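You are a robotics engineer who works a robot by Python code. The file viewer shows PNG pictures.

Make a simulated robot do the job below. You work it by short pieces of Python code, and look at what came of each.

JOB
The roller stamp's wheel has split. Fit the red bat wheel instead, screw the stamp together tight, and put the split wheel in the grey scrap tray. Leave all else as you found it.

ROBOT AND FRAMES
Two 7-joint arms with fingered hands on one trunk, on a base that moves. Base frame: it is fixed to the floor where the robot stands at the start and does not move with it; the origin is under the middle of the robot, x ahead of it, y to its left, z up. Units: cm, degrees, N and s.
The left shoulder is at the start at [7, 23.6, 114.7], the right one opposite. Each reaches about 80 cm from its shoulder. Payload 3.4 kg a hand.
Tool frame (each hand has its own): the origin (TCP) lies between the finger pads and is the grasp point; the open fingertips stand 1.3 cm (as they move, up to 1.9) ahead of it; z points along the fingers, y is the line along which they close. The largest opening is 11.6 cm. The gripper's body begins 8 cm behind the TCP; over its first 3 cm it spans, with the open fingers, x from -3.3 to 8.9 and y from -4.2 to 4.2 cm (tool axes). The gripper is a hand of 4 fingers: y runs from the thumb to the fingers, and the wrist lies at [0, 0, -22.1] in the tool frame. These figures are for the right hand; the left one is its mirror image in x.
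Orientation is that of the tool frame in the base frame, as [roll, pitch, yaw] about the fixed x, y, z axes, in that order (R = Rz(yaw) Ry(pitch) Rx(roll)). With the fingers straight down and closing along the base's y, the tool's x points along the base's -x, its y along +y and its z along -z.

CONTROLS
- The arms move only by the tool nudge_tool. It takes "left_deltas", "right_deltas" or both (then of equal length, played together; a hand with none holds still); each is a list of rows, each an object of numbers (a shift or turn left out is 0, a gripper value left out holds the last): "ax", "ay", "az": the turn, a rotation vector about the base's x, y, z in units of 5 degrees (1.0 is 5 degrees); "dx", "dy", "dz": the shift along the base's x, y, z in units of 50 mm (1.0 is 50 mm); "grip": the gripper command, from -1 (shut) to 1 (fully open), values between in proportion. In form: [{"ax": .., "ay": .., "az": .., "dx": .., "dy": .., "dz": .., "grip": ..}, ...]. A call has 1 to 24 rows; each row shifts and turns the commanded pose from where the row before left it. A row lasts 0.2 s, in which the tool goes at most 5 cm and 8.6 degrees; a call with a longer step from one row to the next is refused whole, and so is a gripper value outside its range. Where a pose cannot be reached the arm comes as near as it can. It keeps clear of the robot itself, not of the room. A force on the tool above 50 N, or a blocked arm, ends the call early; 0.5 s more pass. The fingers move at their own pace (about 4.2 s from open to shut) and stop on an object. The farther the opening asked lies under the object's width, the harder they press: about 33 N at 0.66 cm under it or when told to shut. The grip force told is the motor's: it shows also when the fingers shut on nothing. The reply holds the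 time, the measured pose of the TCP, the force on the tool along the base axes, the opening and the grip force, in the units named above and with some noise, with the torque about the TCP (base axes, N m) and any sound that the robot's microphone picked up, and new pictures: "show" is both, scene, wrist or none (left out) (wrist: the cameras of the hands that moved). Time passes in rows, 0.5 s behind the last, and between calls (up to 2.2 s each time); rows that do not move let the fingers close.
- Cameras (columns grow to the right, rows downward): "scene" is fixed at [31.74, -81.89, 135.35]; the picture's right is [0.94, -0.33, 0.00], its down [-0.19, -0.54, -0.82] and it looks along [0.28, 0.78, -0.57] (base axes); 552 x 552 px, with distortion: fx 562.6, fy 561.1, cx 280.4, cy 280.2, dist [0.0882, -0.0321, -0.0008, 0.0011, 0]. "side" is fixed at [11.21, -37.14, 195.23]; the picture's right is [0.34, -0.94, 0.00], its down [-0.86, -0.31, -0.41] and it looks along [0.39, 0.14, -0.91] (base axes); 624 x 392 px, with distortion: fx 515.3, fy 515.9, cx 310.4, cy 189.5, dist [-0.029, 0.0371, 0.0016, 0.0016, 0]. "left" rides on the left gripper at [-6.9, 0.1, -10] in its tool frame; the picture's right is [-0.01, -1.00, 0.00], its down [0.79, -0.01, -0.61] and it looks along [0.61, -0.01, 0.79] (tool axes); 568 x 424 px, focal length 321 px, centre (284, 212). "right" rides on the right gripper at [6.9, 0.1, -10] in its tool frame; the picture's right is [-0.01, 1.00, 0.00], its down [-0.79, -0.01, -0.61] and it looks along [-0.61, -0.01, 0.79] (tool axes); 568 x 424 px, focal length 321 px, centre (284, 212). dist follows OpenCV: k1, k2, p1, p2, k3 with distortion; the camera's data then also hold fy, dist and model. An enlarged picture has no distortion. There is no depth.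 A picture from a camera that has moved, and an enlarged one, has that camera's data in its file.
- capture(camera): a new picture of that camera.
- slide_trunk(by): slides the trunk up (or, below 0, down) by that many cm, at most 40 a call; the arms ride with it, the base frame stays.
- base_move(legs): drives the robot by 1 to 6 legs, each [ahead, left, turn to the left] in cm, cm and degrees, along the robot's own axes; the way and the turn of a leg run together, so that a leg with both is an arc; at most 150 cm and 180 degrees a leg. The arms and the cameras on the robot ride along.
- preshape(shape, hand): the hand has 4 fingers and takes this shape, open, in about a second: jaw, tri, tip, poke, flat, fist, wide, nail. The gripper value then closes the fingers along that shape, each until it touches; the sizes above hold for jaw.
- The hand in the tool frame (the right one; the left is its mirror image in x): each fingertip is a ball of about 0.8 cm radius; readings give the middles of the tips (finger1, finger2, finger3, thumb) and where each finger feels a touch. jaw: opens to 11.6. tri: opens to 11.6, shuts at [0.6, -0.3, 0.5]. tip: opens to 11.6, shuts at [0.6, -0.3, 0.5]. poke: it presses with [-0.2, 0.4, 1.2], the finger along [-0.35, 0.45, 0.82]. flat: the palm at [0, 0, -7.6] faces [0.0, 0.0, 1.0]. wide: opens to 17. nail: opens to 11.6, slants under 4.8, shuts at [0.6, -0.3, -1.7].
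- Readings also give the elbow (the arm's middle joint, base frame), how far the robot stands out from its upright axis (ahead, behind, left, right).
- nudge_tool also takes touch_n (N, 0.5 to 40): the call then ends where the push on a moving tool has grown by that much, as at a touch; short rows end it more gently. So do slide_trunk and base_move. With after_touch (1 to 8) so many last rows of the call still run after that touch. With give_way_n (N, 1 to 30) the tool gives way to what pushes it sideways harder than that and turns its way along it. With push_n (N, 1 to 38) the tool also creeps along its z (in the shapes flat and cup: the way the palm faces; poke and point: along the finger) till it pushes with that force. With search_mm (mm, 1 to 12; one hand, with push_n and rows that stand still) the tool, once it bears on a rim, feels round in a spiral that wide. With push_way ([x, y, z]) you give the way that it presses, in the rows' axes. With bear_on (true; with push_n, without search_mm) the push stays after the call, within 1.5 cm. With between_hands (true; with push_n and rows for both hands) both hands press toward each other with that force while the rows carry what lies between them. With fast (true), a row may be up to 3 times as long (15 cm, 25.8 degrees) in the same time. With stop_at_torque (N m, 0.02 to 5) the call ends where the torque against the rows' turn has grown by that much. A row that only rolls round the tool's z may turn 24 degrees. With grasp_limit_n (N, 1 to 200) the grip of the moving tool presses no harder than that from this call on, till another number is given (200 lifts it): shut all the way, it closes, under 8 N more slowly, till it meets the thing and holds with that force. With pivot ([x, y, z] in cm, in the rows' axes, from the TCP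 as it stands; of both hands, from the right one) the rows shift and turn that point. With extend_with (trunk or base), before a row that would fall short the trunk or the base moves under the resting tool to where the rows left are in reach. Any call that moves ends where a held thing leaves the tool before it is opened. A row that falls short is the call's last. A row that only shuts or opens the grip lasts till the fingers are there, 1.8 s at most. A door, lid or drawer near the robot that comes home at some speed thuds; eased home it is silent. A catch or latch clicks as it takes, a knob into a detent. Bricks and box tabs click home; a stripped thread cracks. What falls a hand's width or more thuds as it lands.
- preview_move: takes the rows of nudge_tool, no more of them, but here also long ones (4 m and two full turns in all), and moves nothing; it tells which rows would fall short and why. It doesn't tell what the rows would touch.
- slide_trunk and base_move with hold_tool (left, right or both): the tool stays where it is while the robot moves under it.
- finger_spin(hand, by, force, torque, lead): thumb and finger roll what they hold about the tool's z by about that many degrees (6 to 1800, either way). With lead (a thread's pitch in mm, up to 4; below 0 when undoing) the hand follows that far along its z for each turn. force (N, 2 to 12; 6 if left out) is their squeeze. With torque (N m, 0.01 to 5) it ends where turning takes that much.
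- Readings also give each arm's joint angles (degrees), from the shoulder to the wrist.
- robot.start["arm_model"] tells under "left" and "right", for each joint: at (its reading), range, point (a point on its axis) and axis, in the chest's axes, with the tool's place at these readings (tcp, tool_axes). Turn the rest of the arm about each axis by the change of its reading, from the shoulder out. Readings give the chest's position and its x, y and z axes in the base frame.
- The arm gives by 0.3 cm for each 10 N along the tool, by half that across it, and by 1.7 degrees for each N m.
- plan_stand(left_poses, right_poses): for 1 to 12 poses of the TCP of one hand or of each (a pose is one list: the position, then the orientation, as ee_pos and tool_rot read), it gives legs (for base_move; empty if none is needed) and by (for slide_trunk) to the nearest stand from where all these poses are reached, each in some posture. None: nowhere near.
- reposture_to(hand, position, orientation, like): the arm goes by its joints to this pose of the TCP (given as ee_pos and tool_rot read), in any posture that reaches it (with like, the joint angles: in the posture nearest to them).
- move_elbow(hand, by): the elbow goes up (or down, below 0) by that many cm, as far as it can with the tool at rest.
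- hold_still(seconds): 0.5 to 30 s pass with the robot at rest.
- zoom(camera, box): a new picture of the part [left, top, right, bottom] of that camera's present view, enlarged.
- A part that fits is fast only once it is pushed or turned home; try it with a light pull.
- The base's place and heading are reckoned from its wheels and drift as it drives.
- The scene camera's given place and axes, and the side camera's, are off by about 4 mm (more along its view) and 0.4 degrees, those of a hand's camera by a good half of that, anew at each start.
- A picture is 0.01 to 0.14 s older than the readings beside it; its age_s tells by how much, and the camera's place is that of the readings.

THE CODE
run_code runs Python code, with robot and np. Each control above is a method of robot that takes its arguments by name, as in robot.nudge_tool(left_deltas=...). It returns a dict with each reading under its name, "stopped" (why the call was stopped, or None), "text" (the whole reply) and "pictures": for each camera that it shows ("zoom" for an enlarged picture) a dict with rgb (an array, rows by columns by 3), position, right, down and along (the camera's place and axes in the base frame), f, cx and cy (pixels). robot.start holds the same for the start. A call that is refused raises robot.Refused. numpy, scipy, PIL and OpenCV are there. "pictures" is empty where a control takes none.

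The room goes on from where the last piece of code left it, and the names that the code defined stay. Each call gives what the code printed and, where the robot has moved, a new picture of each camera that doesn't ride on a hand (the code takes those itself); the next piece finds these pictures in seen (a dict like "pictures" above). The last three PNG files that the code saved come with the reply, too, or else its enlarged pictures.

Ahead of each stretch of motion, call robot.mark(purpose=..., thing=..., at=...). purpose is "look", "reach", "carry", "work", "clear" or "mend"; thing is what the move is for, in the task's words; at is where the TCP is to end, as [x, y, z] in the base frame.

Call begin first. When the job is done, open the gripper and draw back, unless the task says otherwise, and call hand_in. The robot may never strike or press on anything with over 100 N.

Request:
begin()

```text
The code runs in /workdir/runs/start0.
time: 0.0
left_ee_pos: [50.24, -1.87, 103.27]
left_tool_rot: [180.0, 0.1, -180.0]
left_contact_force: [0.2, 1.6, -0.4]
left_wrist_torque: [0.0, 0.03, 0.01]
left_width: 11.6
left_grip_force: 0.1
left_shape: jaw
left_fingertips: [[-1.83, 6.64, 0.55], [1.88, 6.56, 0.5], [1.95, -6.63, 0.47], [-1.91, -6.59, 0.47]]
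left_joint angles: [99.2, 5.8, -82.6, 68.1, -84.6, 101.0, -26.6]
left_elbow: [33.76, 23.34, 119.4]
right_ee_pos: [34.24, -31.4, 102.67]
right_tool_rot: [179.9, -0.1, 180.0]
right_contact_force: [-0.2, 0.3, -0.1]
right_wrist_torque: [-0.01, -0.02, 0.0]
right_width: 11.61
right_grip_force: 0.1
right_shape: jaw
right_fingertips: [[1.87, 6.58, 0.5], [-1.88, 6.55, 0.57], [-1.85, -6.64, 0.53], [1.89, -6.57, 0.52]]
right_joint angles: [46.1, 77.2, -21.4, 129.7, -80.4, 115.0, 139.1]
right_elbow: [13.73, -49.98, 111.72]
trunk travel left (down, up): [-65.3, 28.7]
robot x, y, heading: [0.03, -0.09, -0.1]
stands out: [59.8, 26.3, 30.1, 57.4]
chest position: [0.3, -0.21, 114.43]
chest axes: [[1.0, 0.0, -0.0026], [0.0, 1.0, 0.0014], [0.0026, -0.0014, 1.0]]
at 0 s; pictures: scene, side
```

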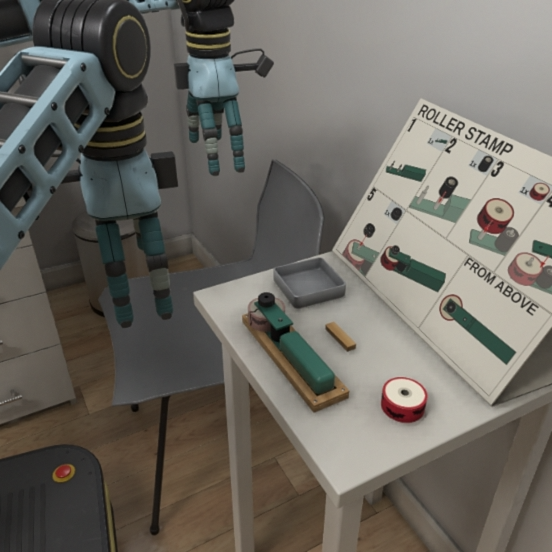

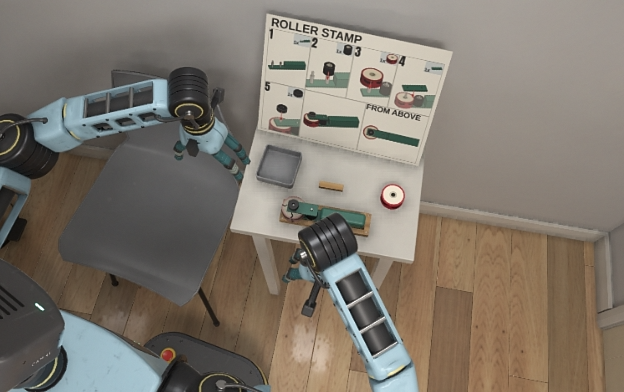

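```python
from PIL import Image
import cv2, json
def save(p,name):
    Image.fromarray(np.asarray(p['rgb']).astype(np.uint8)).save(name)
z1=robot.zoom(camera='side',box=[250,0,460,170])['pictures']['zoom']; save(z1,'a.png')
z2=robot.zoom(camera='scene',box=[230,270,370,420])['pictures']['zoom']; save(z2,'b.png')
z3=robot.zoom(camera='side',box=[250,135,420,250])['pictures']['zoom']; save(z3,'c.png')
print({k:(v if k!='rgb' else v.shape) for k,v in z1.items()})
print(robot.start.keys()); print(robot.start['arm_model'])
```

```text
{'position': array([ 11.21, -37.14, 195.23]), 'right': array([ 0.3373, -0.9414,  0.    ]), 'down': array([-0.8585, -0.3076, -0.4102]), 'along': array([ 0.3862,  0.1384, -0.912 ]), 'f': 1171.6, 'cx': 210.3, 'cy': 432.7, 'age_s': 0.03, 'rgb': (388, 624, 3)}
dict_keys(['stopped', 'text', 'time', 'left_ee_pos', 'left_tool_rot', 'left_contact_force', 'left_wrist_torque', 'left_width', 'left_grip_force', 'left_shape', 'left_fingertips', 'left_joint angles', 'left_elbow', 'right_ee_pos', 'right_tool_rot', 'right_contact_force', 'right_wrist_torque', 'right_width', 'right_grip_force', 'right_shape', 'right_fingertips', 'right_joint angles', 'right_elbow', 'trunk travel left (down, up)', 'robot x, y, heading', 'stands out', 'chest position', 'chest axes', 'pictures', 'arm_model'])
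{'left': {'at': [99.2, 5.81, -82.64, 68.06, -84.57, 100.98, -26.64], 'range': [[-66.0, 170.0], [-23.0, 147.0], [-147.0, 147.0], [2.0, 144.0], [-164.0, 164.0], [-115.0, 115.0], [-172.0, 172.0]], 'point': [[6.7, 17.08, 0.0], [6.7, 23.77, -0.01], [14.76, 24.6, 1.32], [33.78, 23.72, 4.82], [40.57, 16.53, 6.98], [49.64, -1.58, 10.98], [49.66, -1.59, 5.48]], 'axis': [[0.0, -1.0, 0.0014], [-0.1624, 0.0014, 0.9867], [-0.9817, -0.1015, -0.1614], [0.1738, -0.1289, -0.9763], [-0.4394, 0.8771, -0.194], [0.8938, 0.4485, 0.0031], [-0.0044, 0.0018, 1.0]], 'slides': [False, False, False, False, False, False, False], 'tcp': [49.74, -1.62, -11.16], 'tool_axes': [[-1.0, -0.0001, -0.0044], [-0.0001, 1.0, -0.0018], [0.0044, -0.0018, -1.0]]}, 'right': {'at': [46.05, 77.22, -21.42, 129.7, -80.42, 115.03, 139.09], 'range': [[-66.0, 170.0], [-23.0, 147.0], [-147.0, 147.0], [2.0, 144.0], [-164.0, 164.0], [-115.0, 115.0], [-172.0, 172.0]], 'point': [[6.7, -16.76, 0.05], [6.7, -23.45, 0.06], [8.01, -31.45, -1.18], [13.65, -49.89, -2.87], [21.4, -45.24, 1.69], [33.61, -31.09, 10.45], [33.63, -31.1, 4.95]], 'axis': [[0.0, -1.0, 0.0014], [-0.6921, -0.001, -0.7218], [0.1596, -0.9755, -0.1517], [-0.4025, -0.2046, 0.8922], [0.5916, 0.6856, 0.4241], [-0.7558, 0.6548, -0.0043], [0.004, -0.0019, -1.0]], 'slides': [False, False, False, False, False, False, False], 'tcp': [33.7, -31.13, -11.69], 'tool_axes': [[-1.0, -0.0001, -0.004], [-0.0001, 1.0, -0.0019], [0.004, -0.0019, -1.0]]}}
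at 0 s; pictures: a.png, b.png, c.png
```

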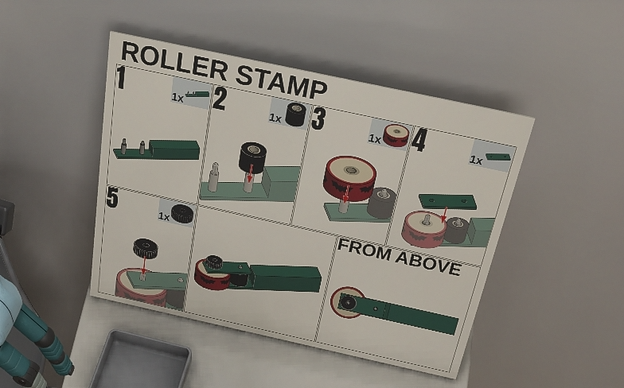

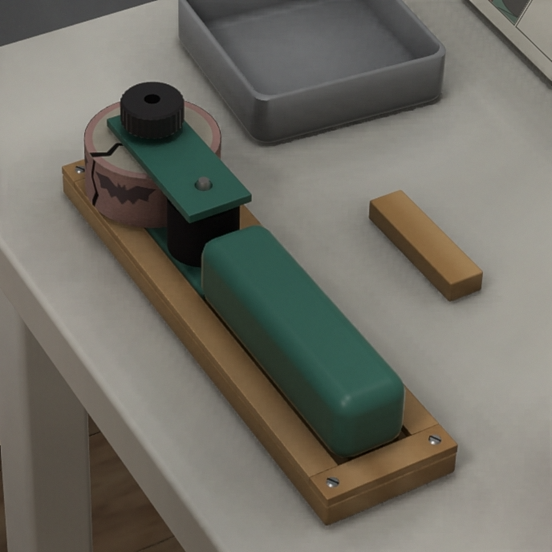

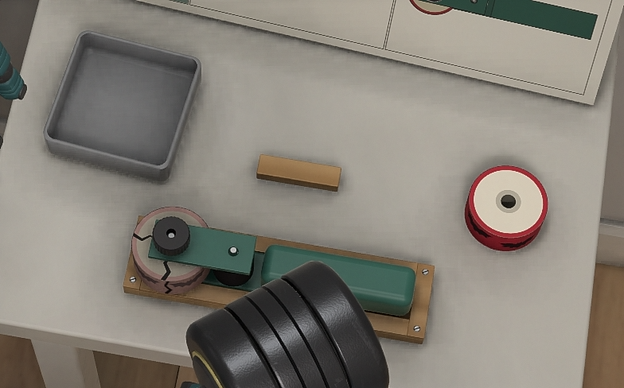

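```python
Z={}
def zoom(cam,box,name=None):
    p=robot.zoom(camera=cam,box=box)['pictures']['zoom']
    if name: save(p,name); Z[name]=p
    return p
zoom('scene',[385,110,475,230],'a.png')
zoom('scene',[455,160,552,300],'b.png')
zoom('scene',[335,185,455,305],'c.png')
```

```text
at 0 s; pictures: a.png, b.png, c.png
```

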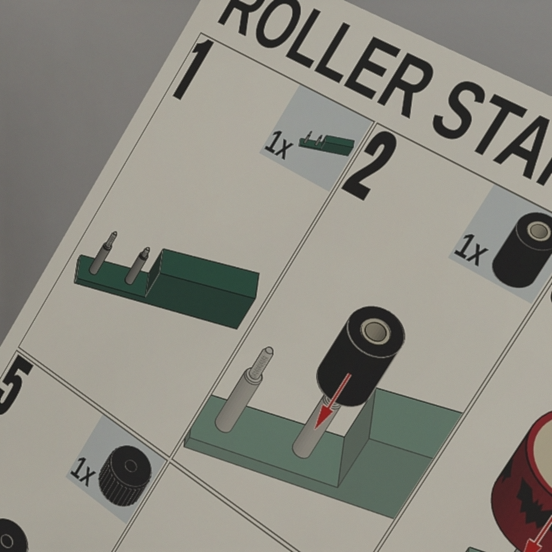

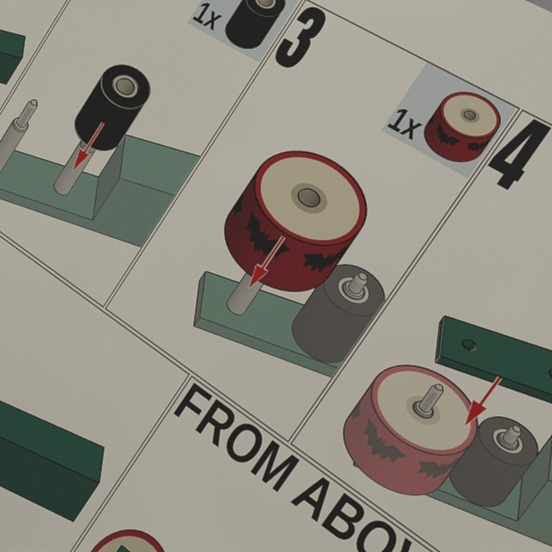

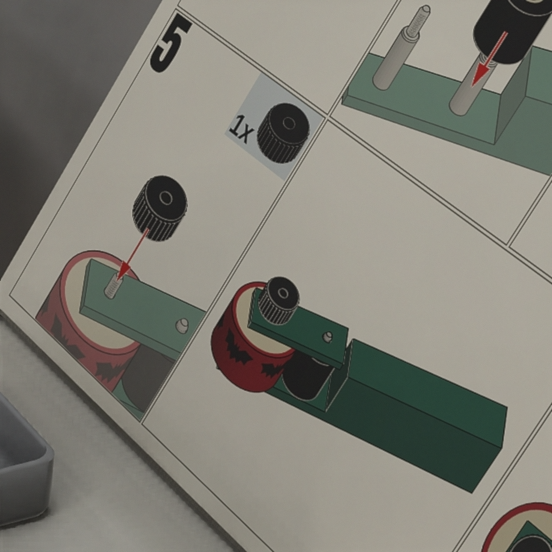

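```python
zoom('scene',[230,275,322,367],'a.png')
zoom('scene',[360,355,452,447],'b.png')
zoom('side',[350,45,454,110],'c.png')
```

```text
at 0 s; pictures: a.png, b.png, c.png
```

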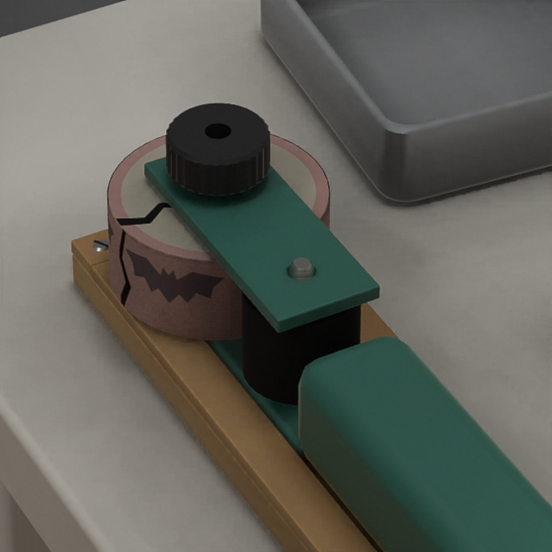

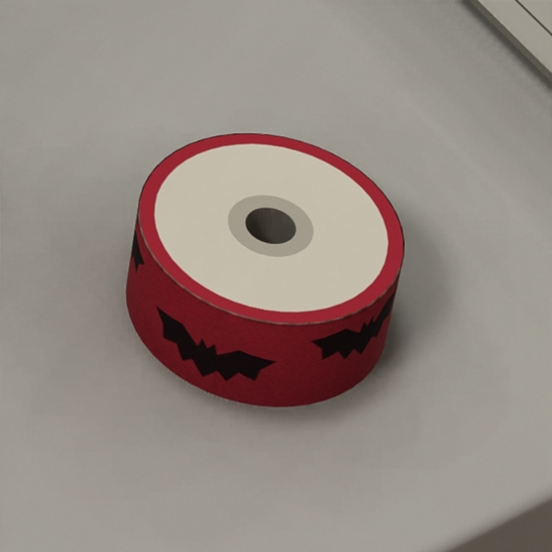

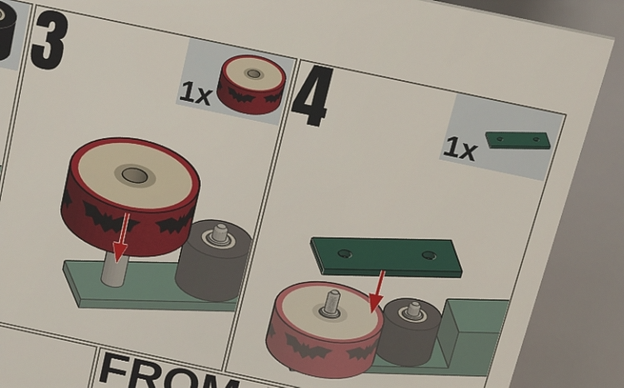

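```python
S1=zoom('scene',[230,275,322,367]); S2=zoom('scene',[360,355,452,447])
T1=zoom('side',[270,180,374,245],'a.png')
T2=zoom('side',[310,160,414,225],'b.png')
S3=zoom('scene',[270,245,380,355],'c.png')
for p in (S1,S2,T1,T2,S3): print(p['f'],p['cx'],p['cy'],p['rgb'].shape,p['along'])
```

```text
3372.3 302.4 31.2 (552, 552, 3) [ 0.275   0.7751 -0.5689]
3393.0 -474.0 -448.4 (552, 552, 3) [ 0.275   0.7751 -0.5689]
3082.4 242.7 56.6 (388, 624, 3) [ 0.3862  0.1384 -0.912 ]
3082.4 3.2 176.3 (388, 624, 3) [ 0.3862  0.1384 -0.912 ]
2818.9 53.3 176.7 (552, 552, 3) [ 0.275   0.7751 -0.5689]
at 0 s; pictures: a.png, b.png, c.png
```

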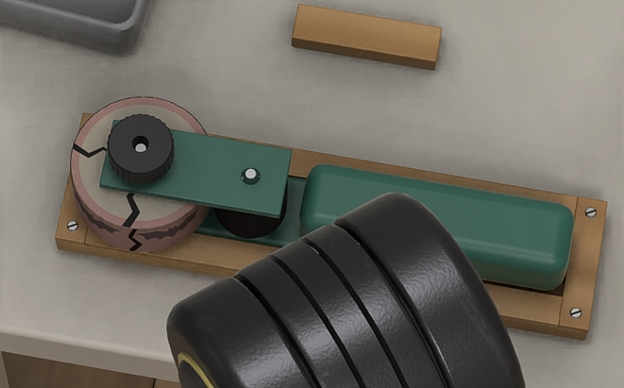

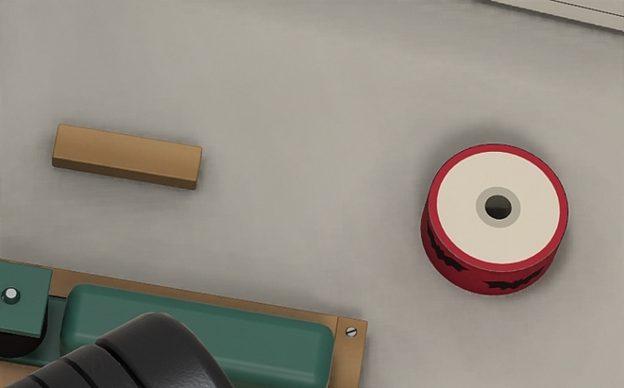

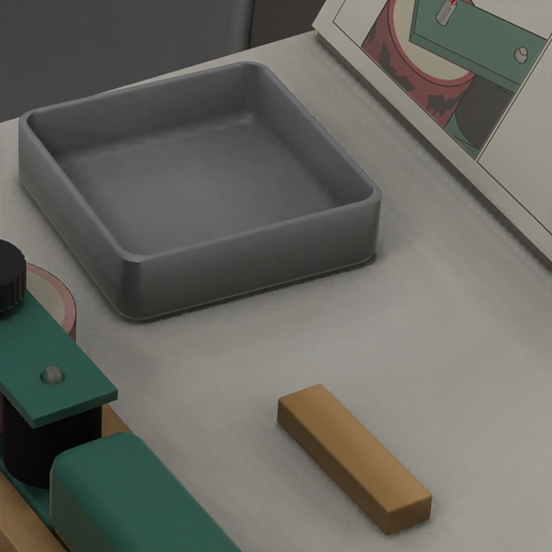

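```python
np.set_printoptions(precision=2,suppress=True,linewidth=150)
def ray(p,u,v):
    d=np.array(p['along'])+np.array(p['right'])*(u-p['cx'])/p['f']+np.array(p['down'])*(v-p['cy'])/p['f']
    return np.array(p['position'],float),d/np.linalg.norm(d)
def tri(*obs):
    A=np.zeros((3,3));b=np.zeros(3);R=[]
    for p,u,v in obs:
        o,d=ray(p,u,v);M=np.eye(3)-np.outer(d,d);A+=M;b+=M@o;R.append((o,M))
    x=np.linalg.solve(A,b)
    return x,[round(float(np.linalg.norm(M@(x-o))),2) for o,M in R]
def onz(p,u,v,z):
    o,d=ray(p,u,v);return o+d*(z-o[2])/d[2]
def proj(p,x):
    d=np.array(x)-np.array(p['position']);z=d@np.array(p['along'])
    return np.stack([p['cx']+p['f']*(d@np.array(p['right']))/z,p['cy']+p['f']*(d@np.array(p['down']))/z],-1)
S0=z2
pts={
'nut top':((S1,218,131),(T1,140.5,141.5)),
'pin2 top':((S1,302,263),(T1,250.5,174)),
'plate c1':((S1,278,323),(T1,281,215)),
'plate c2':((S1,379,288),(T1,291.5,149)),
'plate c3':((S1,145,164),(T1,100,185)),
'screw A':((S1,100,245),(T1,72,226)),
'screw B':((S0,332,483),(T1,576,313)),
'screw C':((S0,434,440),(T1,590.5,212)),
'red top':((S2,270.5,225.5),(T2,498,207)),
'block1':((S3,277,399),(T2,53,157)),
'block2':((S3,322,384),(T2,59,124)),
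'block3':((S3,432,496),(T2,202,147)),
'block4':((S3,388,512),(T2,197,181)),
'block4b':((S3,388,534),(T2,195,190)),
'tray n r':((S3,133,261),(z3,167,169)),
'tray f r':((S3,381,196),(z3,201,59)),
'tray f l':((S3,252,62),(z3,82,32)),
'tray n l':((S3,20,115),(z3,45,137)),
}
P={}
for k,o in pts.items():
    P[k],e=tri(*o);print(k,P[k],e)
```

```text
nut top [ 52.42 -18.11  86.15] [0.28, 0.28]
pin2 top [ 53.07 -22.37  85.01] [0.23, 0.23]
plate c1 [ 51.92 -24.02  84.77] [0.27, 0.27]
plate c2 [ 54.67 -23.47  84.67] [0.28, 0.28]
plate c3 [ 50.79 -17.04  84.75] [0.22, 0.22]
screw A [ 49.83 -16.07  81.74] [0.26, 0.26]
screw B [ 53.07 -35.81  81.71] [0.27, 0.27]
screw C [ 57.3  -35.09  81.66] [0.28, 0.28]
red top [ 63.97 -39.04  82.7 ] [0.26, 0.26]
block1 [ 60.67 -21.44  81.2 ] [0.29, 0.29]
block2 [ 62.24 -21.17  81.12] [0.24, 0.24]
block3 [ 63.18 -26.99  81.14] [0.28, 0.28]
block4 [ 61.63 -27.28  81.23] [0.28, 0.28]
block4b [ 61.67 -27.26  80.32] [0.24, 0.24]
tray n r [ 58.15 -15.56  82.91] [0.23, 0.23]
tray f r [ 67.2  -14.75  82.8 ] [0.35, 0.35]
tray f l [66.44 -5.7  82.7 ] [0.32, 0.32]
tray n l [57.55 -6.44 82.87] [0.25, 0.25]
at 0 s; pictures: none, as the robot has not moved
```

```python
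r=robot.capture(camera='right');H0=r['pictures']['right'];save(H0,'a.png')
r=robot.capture(camera='left');L0=r['pictures']['left'];save(L0,'b.png')
print({k:(v if k!='rgb' else v.shape) for k,v in H0.items()})
print(r['text'])
zoom('scene',[70,200,210,340],'c.png')
```

```text
{'position': array([ 27.46, -31.4 , 112.62]), 'right': array([0.01, 1.  , 0.  ]), 'down': array([ 0.8 , -0.01,  0.61]), 'along': array([ 0.61, -0.  , -0.8 ]), 'f': 320.9, 'cx': 284.0, 'cy': 212.0, 'age_s': 0.03, 'rgb': (424, 568, 3)}
taken
at 0 s; pictures: a.png, b.png, c.png
```

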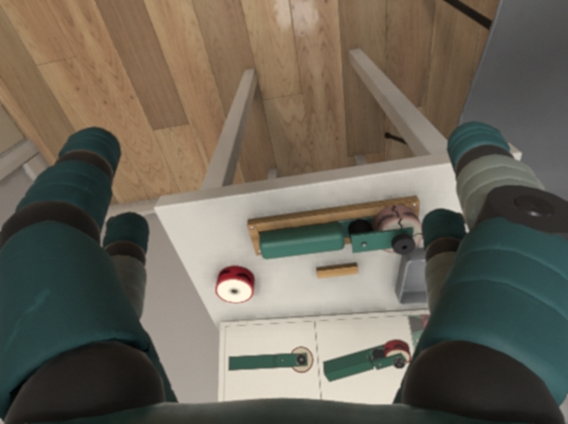

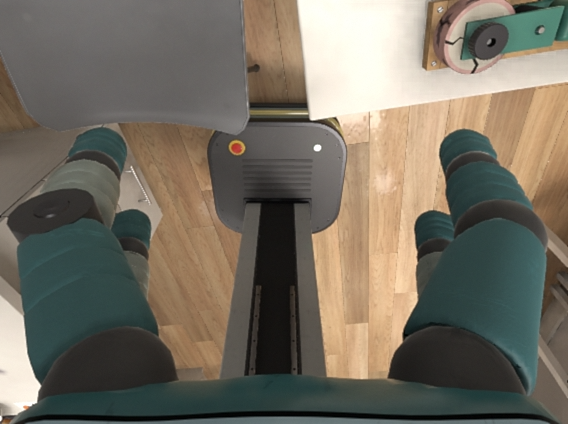

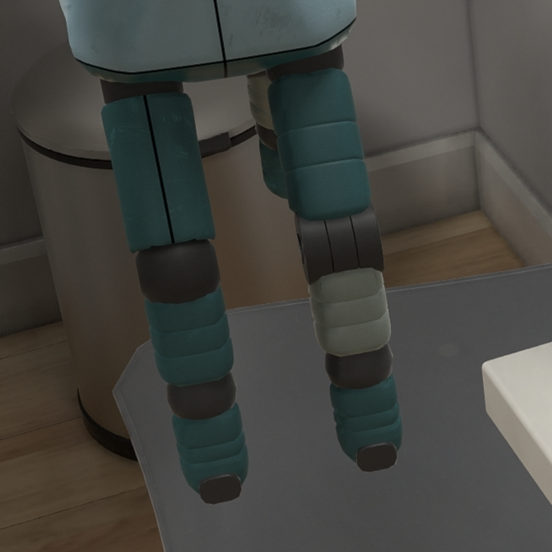

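```python
L1=zoom('left',[420,0,568,110],'a.png')
H1=zoom('right',[335,185,445,267],'b.png')
H2=zoom('right',[200,210,370,320],'c.png')
for p in (L1,H1,H2): print({k:(v if k!='rgb' else v.shape) for k,v in p.items()})
```

```text
{'position': array([ 57.13,  -1.75, 113.12]), 'right': array([ 0.01, -1.  , -0.  ]), 'down': array([-0.79, -0.01,  0.61]), 'along': array([-0.61, -0.  , -0.79]), 'f': 1231.4, 'cx': -521.9, 'cy': 813.6, 'age_s': 0.022, 'rgb': (424, 568, 3)}
{'position': array([ 27.46, -31.4 , 112.62]), 'right': array([0.01, 1.  , 0.  ]), 'down': array([ 0.8 , -0.01,  0.61]), 'along': array([ 0.61, -0.  , -0.8 ]), 'f': 1656.8, 'cx': -263.3, 'cy': 139.7, 'age_s': 0.03, 'rgb': (424, 568, 3)}
{'position': array([ 27.46, -31.4 , 112.62]), 'right': array([0.01, 1.  , 0.  ]), 'down': array([ 0.8 , -0.01,  0.61]), 'along': array([ 0.61, -0.  , -0.8 ]), 'f': 1072.0, 'cx': 280.7, 'cy': 34.9, 'age_s': 0.03, 'rgb': (424, 568, 3)}
at 0 s; pictures: a.png, b.png, c.png
```

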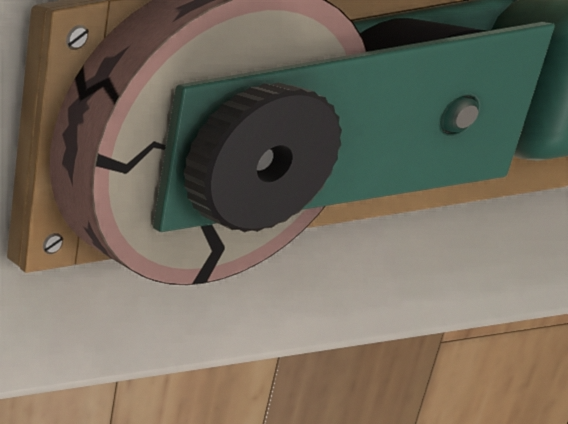

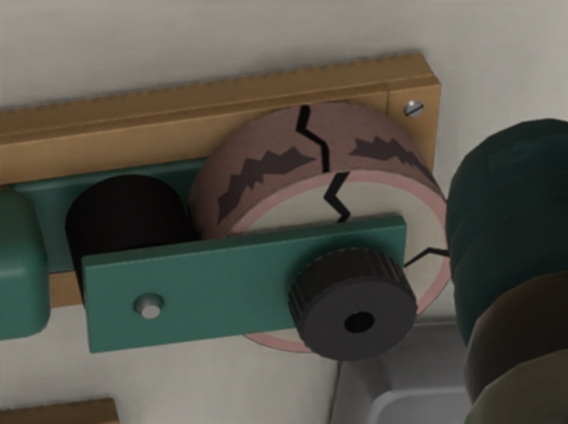

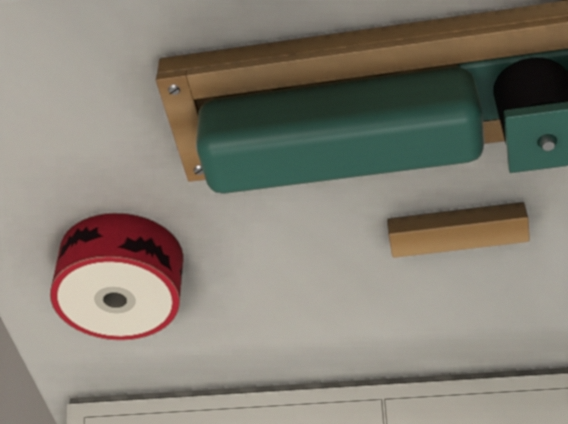

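```python
from scipy.optimize import least_squares
from scipy.spatial.transform import Rotation as Rot
for p in (S0,S1,S2,S3): p['cam']='scene'
for p in (T1,T2,z3,z1): p['cam']='side'
for p in (H0,H1,H2): p['cam']='right'
for p in (L0,L1): p['cam']='left'
obs={k:list(v) for k,v in pts.items() if not k.startswith('tray')}
obs['nut top']+= [(L1,274.5,163.5),(H1,359.5,321.5)]
obs['pin2 top']+= [(L1,467,116.5),(H1,150.5,310.5)]
obs['plate c1']+= [(L1,508,176),(H1,85,267)]
obs['plate c2']+= [(L1,555,24),(H1,90,352)]
obs['plate c3']+= [(L1,160,231),(H1,406,223)]
obs['plate c4']= [(L1,184,87),(T1,113,121)]
obs['screw A']+= [(L1,53.5,243),(H1,414,108)]
obs['screw B']+= [(H2,174.5,89.5)]
obs['screw C']+= [(H2,199,169.5)]
obs['red top']+= [(H2,115,299.5)]
obs['block1']+= [(H2,528,216)]
obs['block2']+= [(H2,529,241)]
obs['block3']+= [(H2,392,257)]
obs['block4']+= [(H2,389,232)]
CAMS=['scene','side','right','left']
SIG={'scene':(0.4,0.4),'side':(0.4,0.4),'right':(0.22,0.22),'left':(0.22,0.22)}
def corr(p,c):
    # c: 3 shift (camera axes), 3 rot (deg, camera axes)
    B=np.stack([p['right'],p['down'],p['along']],1).astype(float)
    q=dict(p); q['position']=np.array(p['position'])+B@c[:3]
    B2=B@Rot.from_rotvec(np.radians(c[3:6])).as_matrix()
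    q['right'],q['down'],q['along']=B2.T
    return q
def bundle(obs,extra=None):
    keys=list(obs)
    x0=np.concatenate([np.zeros(24)]+[tri(*obs[k])[0] for k in keys])
    def f(x):
        C={n:x[6*i:6*i+6] for i,n in enumerate(CAMS)};res=[]
        for n in CAMS:
            res+=list(C[n][:3]/SIG[n][0]*np.array([1.3,1.3,0.8]))+list(C[n][3:]/SIG[n][1]*1.3)
        X={k:x[24+3*i:27+3*i] for i,k in enumerate(keys)}
        cache={}
        for k in keys:
            for p,u,v in obs[k]:
                if id(p) not in cache: cache[id(p)]=corr(p,C[p['cam']])
                res+=list((proj(cache[id(p)],X[k])-[u,v])/p.get('sig',1.5))
        if extra: res+=list(extra(C,X))
        return np.array(res)
    s=least_squares(f,x0,loss='soft_l1')
    C={n:s.x[6*i:6*i+6] for i,n in enumerate(CAMS)}
    X={k:s.x[24+3*i:27+3*i] for i,k in enumerate(keys)}
    return C,X,s
C,X,s=bundle(obs)
for n in C: print(n,C[n])
for k in X: print(k,X[k],[np.round(proj(corr(p,C[p['cam']]),X[k])-[u,v],1).tolist() for p,u,v in obs[k]])
```

```text
scene [ 0.26 -0.06  0.21  0.02  0.18 -0.3 ]
side [-0.05  0.01 -0.04  0.06 -0.08 -0.02]
right [ 0.02 -0.17  0.07  0.1  -0.02  0.05]
left [ 0.04  0.04 -0.36 -0.03  0.04  0.01]
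nut top [ 52.82 -17.81  85.79] [[-0.4, -0.2], [-0.4, 1.7], [0.3, -0.8], [0.1, 0.0]]
pin2 top [ 53.52 -22.09  84.64] [[-0.5, 0.5], [0.2, -0.5], [0.3, -0.1], [0.4, 0.0]]
plate c1 [ 52.38 -23.7   84.37] [[0.7, -0.6], [-1.0, -0.2], [0.2, 0.2], [-0.5, -0.8]]
plate c2 [ 55.11 -23.23  84.35] [[0.8, -0.3], [0.6, 0.9], [-0.1, 0.2], [0.4, -0.1]]
plate c3 [ 51.24 -16.69  84.33] [[-1.0, 0.7], [-0.2, -0.7], [0.1, -0.2], [-0.0, 0.5]]
screw A [ 50.3  -15.75  81.3 ] [[0.6, 0.1], [0.3, 0.2], [-0.5, 0.6], [-0.0, 0.3]]
screw B [ 53.53 -35.59  81.36] [[0.3, -0.3], [0.0, 0.1], [-0.0, -0.3]]
screw C [ 57.76 -34.89  81.36] [[0.3, -0.2], [0.2, 0.4], [0.3, -0.0]]
red top [ 64.44 -38.85  82.46] [[-0.2, 0.1], [0.0, -0.5], [-0.1, 0.1]]
block1 [ 61.16 -21.14  80.85] [[0.5, -0.3], [-0.6, 0.6], [-0.4, -0.1]]
block2 [ 62.74 -20.89  80.81] [[-0.5, -0.0], [0.2, -1.0], [-0.3, -0.4]]
block3 [ 63.66 -26.76  80.87] [[0.3, -0.3], [0.3, 0.4], [0.3, -0.3]]
block4 [ 62.13 -27.    80.86] [[0.1, 0.3], [-1.0, 0.3], [-0.3, 0.9]]
block4b [ 62.17 -27.01  80.01] [[-0.6, 0.3], [0.4, -1.0]]
plate c4 [ 53.95 -16.25  84.31] [[-0.3, 0.3], [0.9, -0.6]]
at 0 s; pictures: none, as the robot has not moved
```

```python
def cc(p): return corr(p,C[p['cam']])
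def circ(c,r,n=72):
    a=np.linspace(0,2*np.pi,n);return np.array(c)+r*np.stack([np.cos(a),np.sin(a),0*a],1)
def overlay(p,curves,name,scale=2,q=None):
    im=cv2.resize(np.asarray(p['rgb']).astype(np.uint8),None,fx=scale,fy=scale,interpolation=cv2.INTER_CUBIC)
    q=q or cc(p)
    for cv in curves:
        uv=proj(q,np.atleast_2d(cv))*scale
        for u,v in uv: cv2.circle(im,(int(round(u)),int(round(v))),1,(255,255,0),-1)
    Image.fromarray(im).save(name)
N=X['nut top'];P2=X['pin2 top'];RW=X['red top']
cur=[circ(N,1.25),circ([N[0],N[1],84.6],1.25),circ([N[0],N[1],83.85],2.75),circ([N[0],N[1],81.45],2.75),circ([P2[0],P2[1],81.45],1.45),circ(N,0.3,20),circ([P2[0],P2[1],84.35],0.35,20)]
overlay(S1,cur,'a.png');overlay(S2,[circ(RW,2.75),circ(RW,0.5,24),circ([RW[0],RW[1],80.0],2.75)],'b.png')
F=zoom('scene',[0,330,380,552],'c.png');F['cam']='scene'
print(F['f'],F['cx'],F['cy'])
yaw=180+99.25-360
poses=[[52.8,-17.8,86,180,0,yaw],[64.4,-38.85,82,180,0,yaw],[62.8,-10.3,82.5,180,0,yaw],[62.4,-24,81.5,180,0,yaw],[64.4,-38.85,90,180,0,yaw]]
print(robot.plan_stand(right_poses=poses))
```

```text
829.0 405.6 144.6
{'stopped': None, 'text': 'legs: [[7.5, -15.0, 0.0], [0.0, 0.0, 30.0]]\nby: 0.0', 'legs': [[7.5, -15.0, 0.0], [0.0, 0.0, 30.0]], 'by': 0.0, 'pictures': {}}
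at 0 s; pictures: scene, side, a.png, b.png, c.png
```

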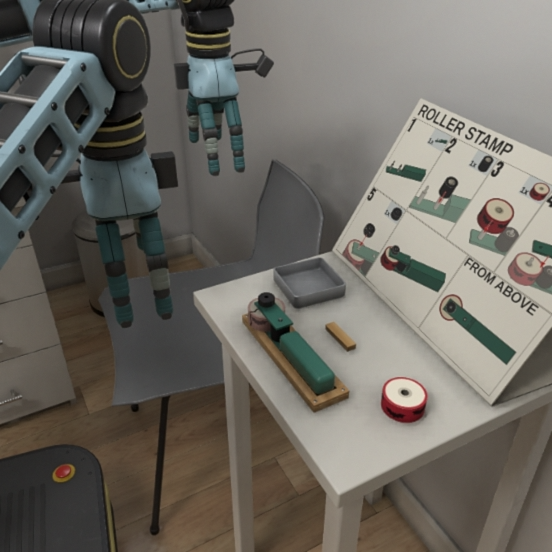

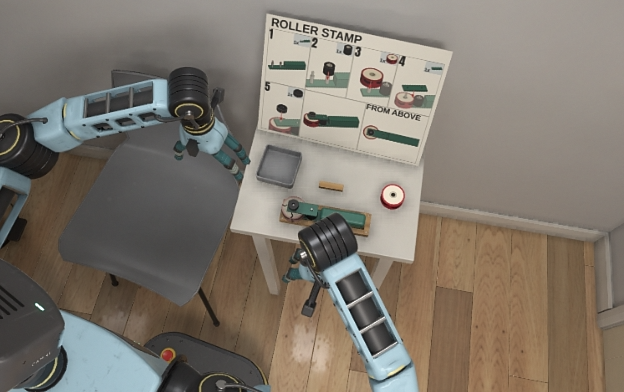

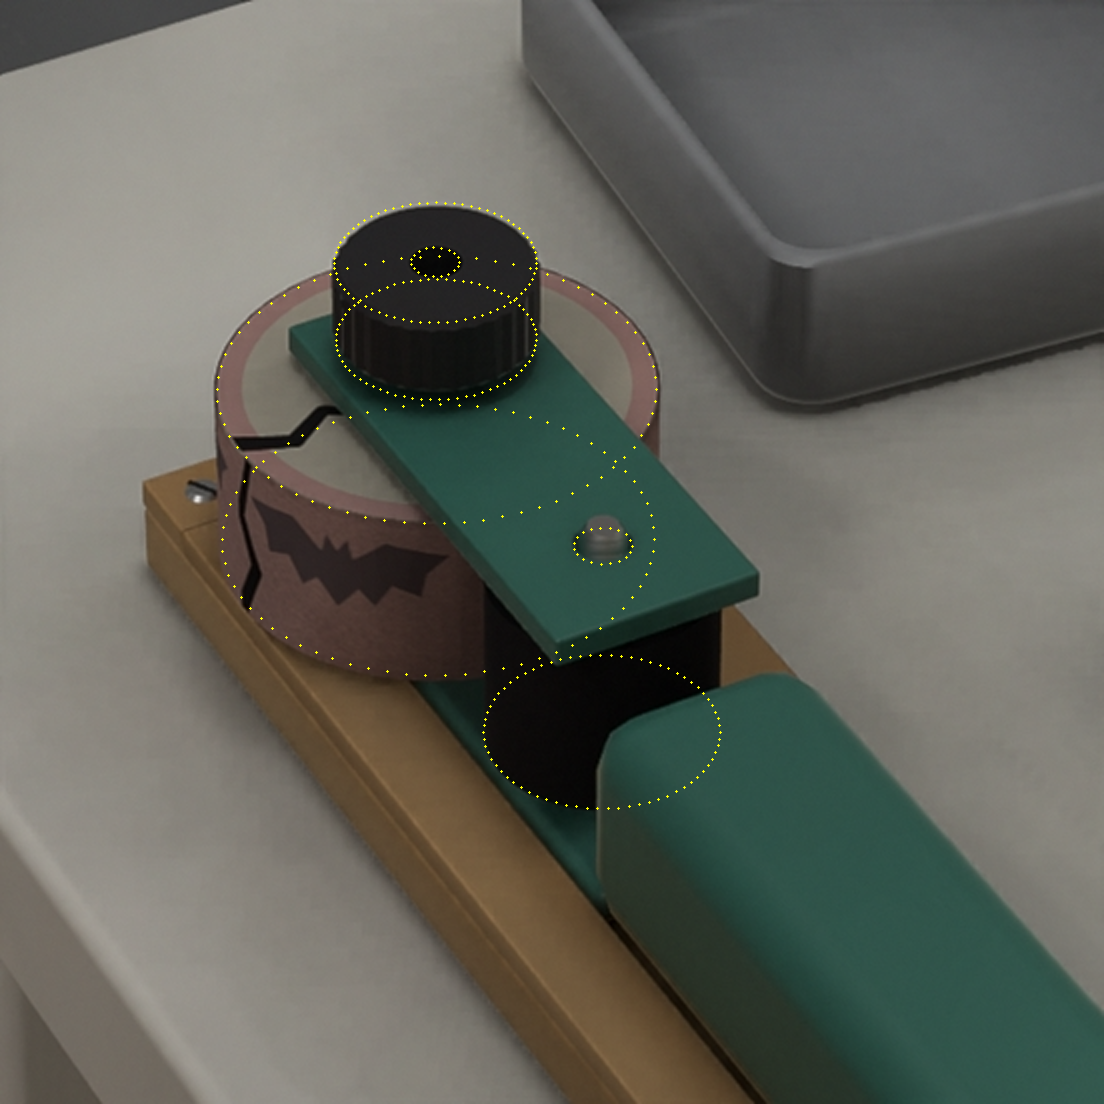

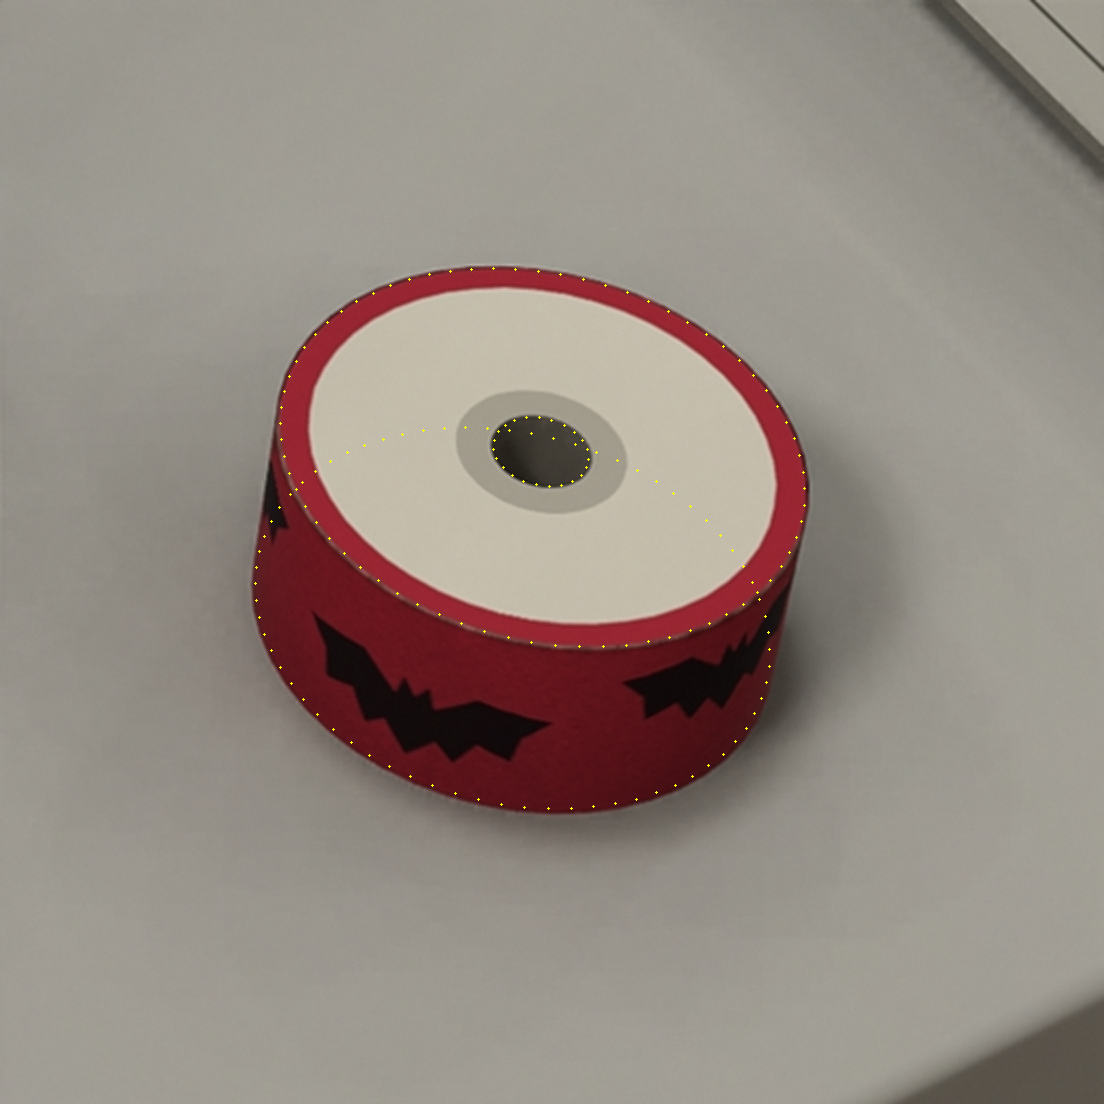

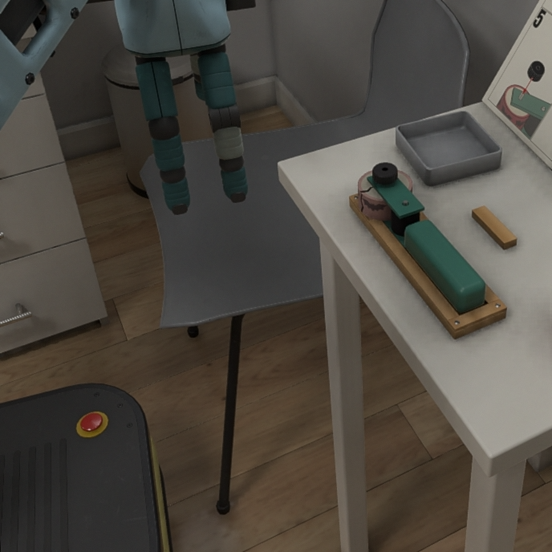

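```python
F2=zoom('side',[40,160,440,392],'a.png');F2['cam']='side'
print('chair leg',onz(cc(F),223,512,0),onz(cc(F),193,335,0))
print('table corners',onz(cc(F),278,163,80),onz(cc(F),491,459,80))
print('chair seat corner',onz(cc(F),162,326,45))
print('estop',tri((cc(F),92,421),(cc(L0),237,147)))
for uv in [(209,150),(225,125),(280,118),(335,128),(347,150),(343,210)]: print(onz(cc(L0),*uv,20))
print('board base',onz(cc(F),482,102,80))
print(robot.start['pictures'].keys())
```

```text
chair leg [30.38  6.43  0.  ] [30.96 49.43  0.  ]
table corners [44.18 -5.27 80.  ] [ 51.21 -48.12  80.  ]
chair seat corner [27.32  9.   45.  ]
estop (array([13.95, 12.16, 25.  ]), [0.21, 0.21])
[10.6  21.88 20.  ]
[18.98 15.91 20.  ]
[21.32 -0.79 20.  ]
[ 18.34 -17.59  20.  ]
[ 11.02 -22.19  20.  ]
[-12.96 -23.8   20.  ]
board base [71.42 -0.73 80.  ]
dict_keys(['scene', 'right', 'left', 'side'])
at 0 s; pictures: a.png
```

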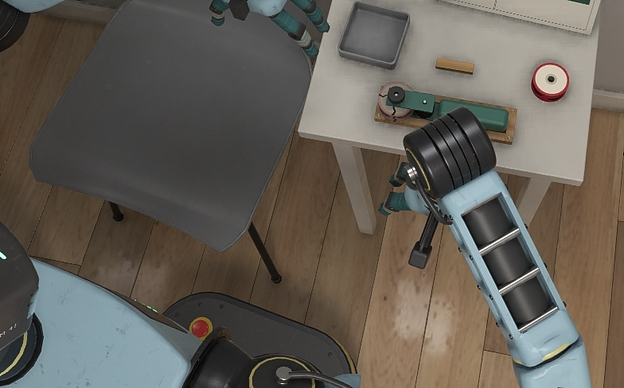

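```python
robot.mark(purpose='reach',thing='roller stamp',at=[44.8,-28.6,102.7])
r=robot.base_move(legs=[[0,-11,20]])
print(r['text']); last=r
H3=robot.capture(camera='right')['pictures']['right'];save(H3,'a.png')
L3=robot.capture(camera='left')['pictures']['left'];save(L3,'b.png')
```

```text
time: 1.9
left_ee_pos: [50.0, 4.06, 103.27]
left_tool_rot: [179.9, -0.1, -160.8]
left_contact_force: [-0.4, -0.5, 0.1]
left_wrist_torque: [0.0, -0.03, 0.0]
left_width: 11.6
left_grip_force: 0.1
left_shape: jaw
left_fingertips: [[-1.83, 6.64, 0.55], [1.88, 6.56, 0.5], [1.95, -6.63, 0.47], [-1.91, -6.59, 0.47]]
left_joint angles: [99.2, 5.7, -82.7, 68.0, -84.6, 101.1, -26.7]
left_elbow: [26.6, 22.76, 119.04]
right_ee_pos: [44.51, -28.92, 102.64]
right_tool_rot: [179.8, -0.3, -160.8]
right_contact_force: [0.1, -0.1, -0.4]
right_wrist_torque: [0.0, -0.02, -0.01]
right_width: 11.61
right_grip_force: 0.1
right_shape: jaw
right_fingertips: [[1.87, 6.58, 0.5], [-1.88, 6.55, 0.57], [-1.85, -6.64, 0.53], [1.89, -6.57, 0.52]]
right_joint angles: [46.1, 77.3, -21.4, 129.6, -80.3, 115.1, 139.1]
right_elbow: [31.67, -53.12, 111.66]
trunk travel left (down, up): [-65.3, 28.7]
robot x, y, heading: [1.61, -10.87, 18.9]
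stands out: [59.8, 26.3, 30.0, 57.5]
chest position: [2.23, -10.67, 114.62]
chest axes: [[0.9441, 0.3296, -0.0027], [-0.3296, 0.9441, 0.002], [0.0033, -0.001, 1.0]]
at 2 s; pictures: scene, side, a.png, b.png
```

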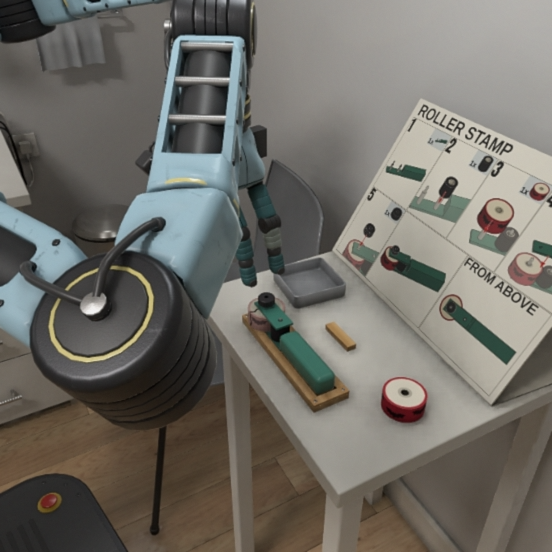

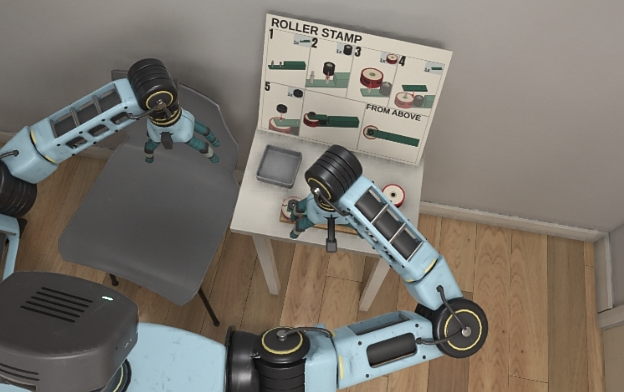

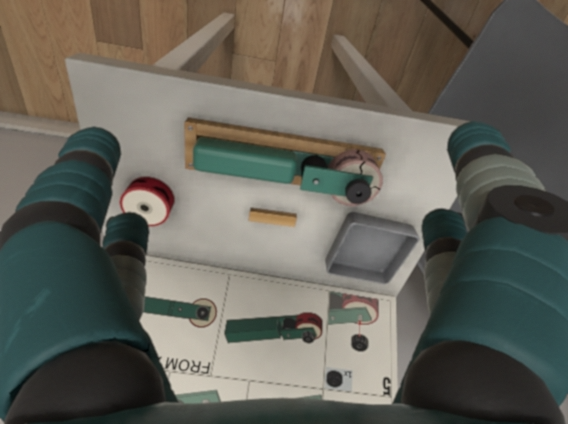

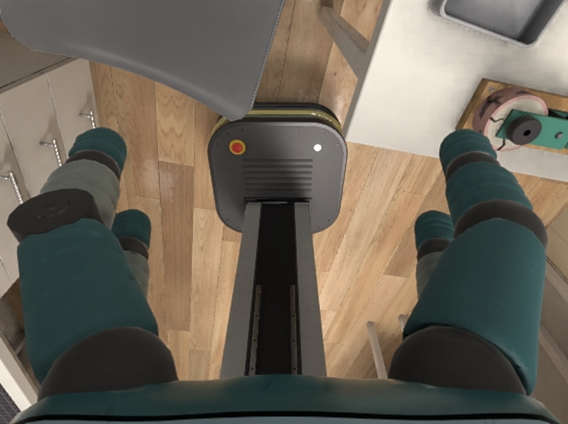

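```python
H4=zoom('right',[285,135,395,217],'a.png');H4['cam']='right'
H5=zoom('right',[115,105,305,247],'b.png');H5['cam']='right'
L4=zoom('left',[468,78,568,153],'c.png');L4['cam']='left'
for p in (H4,H5,L4):
    print({k:np.round(proj(cc(p),X[k])).tolist() for k in X if (0<proj(cc(p),X[k])).all() and (proj(cc(p),X[k])<[568,424]).all()})
print(repr(H4['position'].tolist()),H4['along'].tolist(), last['right_ee_pos'], last['right_tool_rot'])
```

```text
{'nut top': [398.0, 322.0], 'pin2 top': [178.0, 260.0], 'plate c1': [123.0, 184.0], 'plate c2': [95.0, 300.0], 'plate c3': [471.0, 233.0], 'screw A': [500.0, 134.0], 'plate c4': [427.0, 344.0]}
{'plate c2': [563.0, 263.0], 'screw B': [239.0, 83.0], 'screw C': [240.0, 191.0], 'red top': [105.0, 318.0], 'block1': [554.0, 343.0], 'block2': [547.0, 371.0], 'block3': [410.0, 354.0], 'block4': [414.0, 325.0], 'block4b': [416.0, 314.0]}
{'nut top': [312.0, 292.0], 'pin2 top': [504.0, 310.0], 'plate c1': [510.0, 390.0], 'plate c3': [139.0, 320.0], 'plate c4': [235.0, 162.0]}
[38.03, -31.28, 112.76] [0.5719, 0.196, -0.7965] [44.51, -28.92, 102.64] [179.8, -0.3, -160.8]
at 2 s; pictures: a.png, b.png, c.png
```

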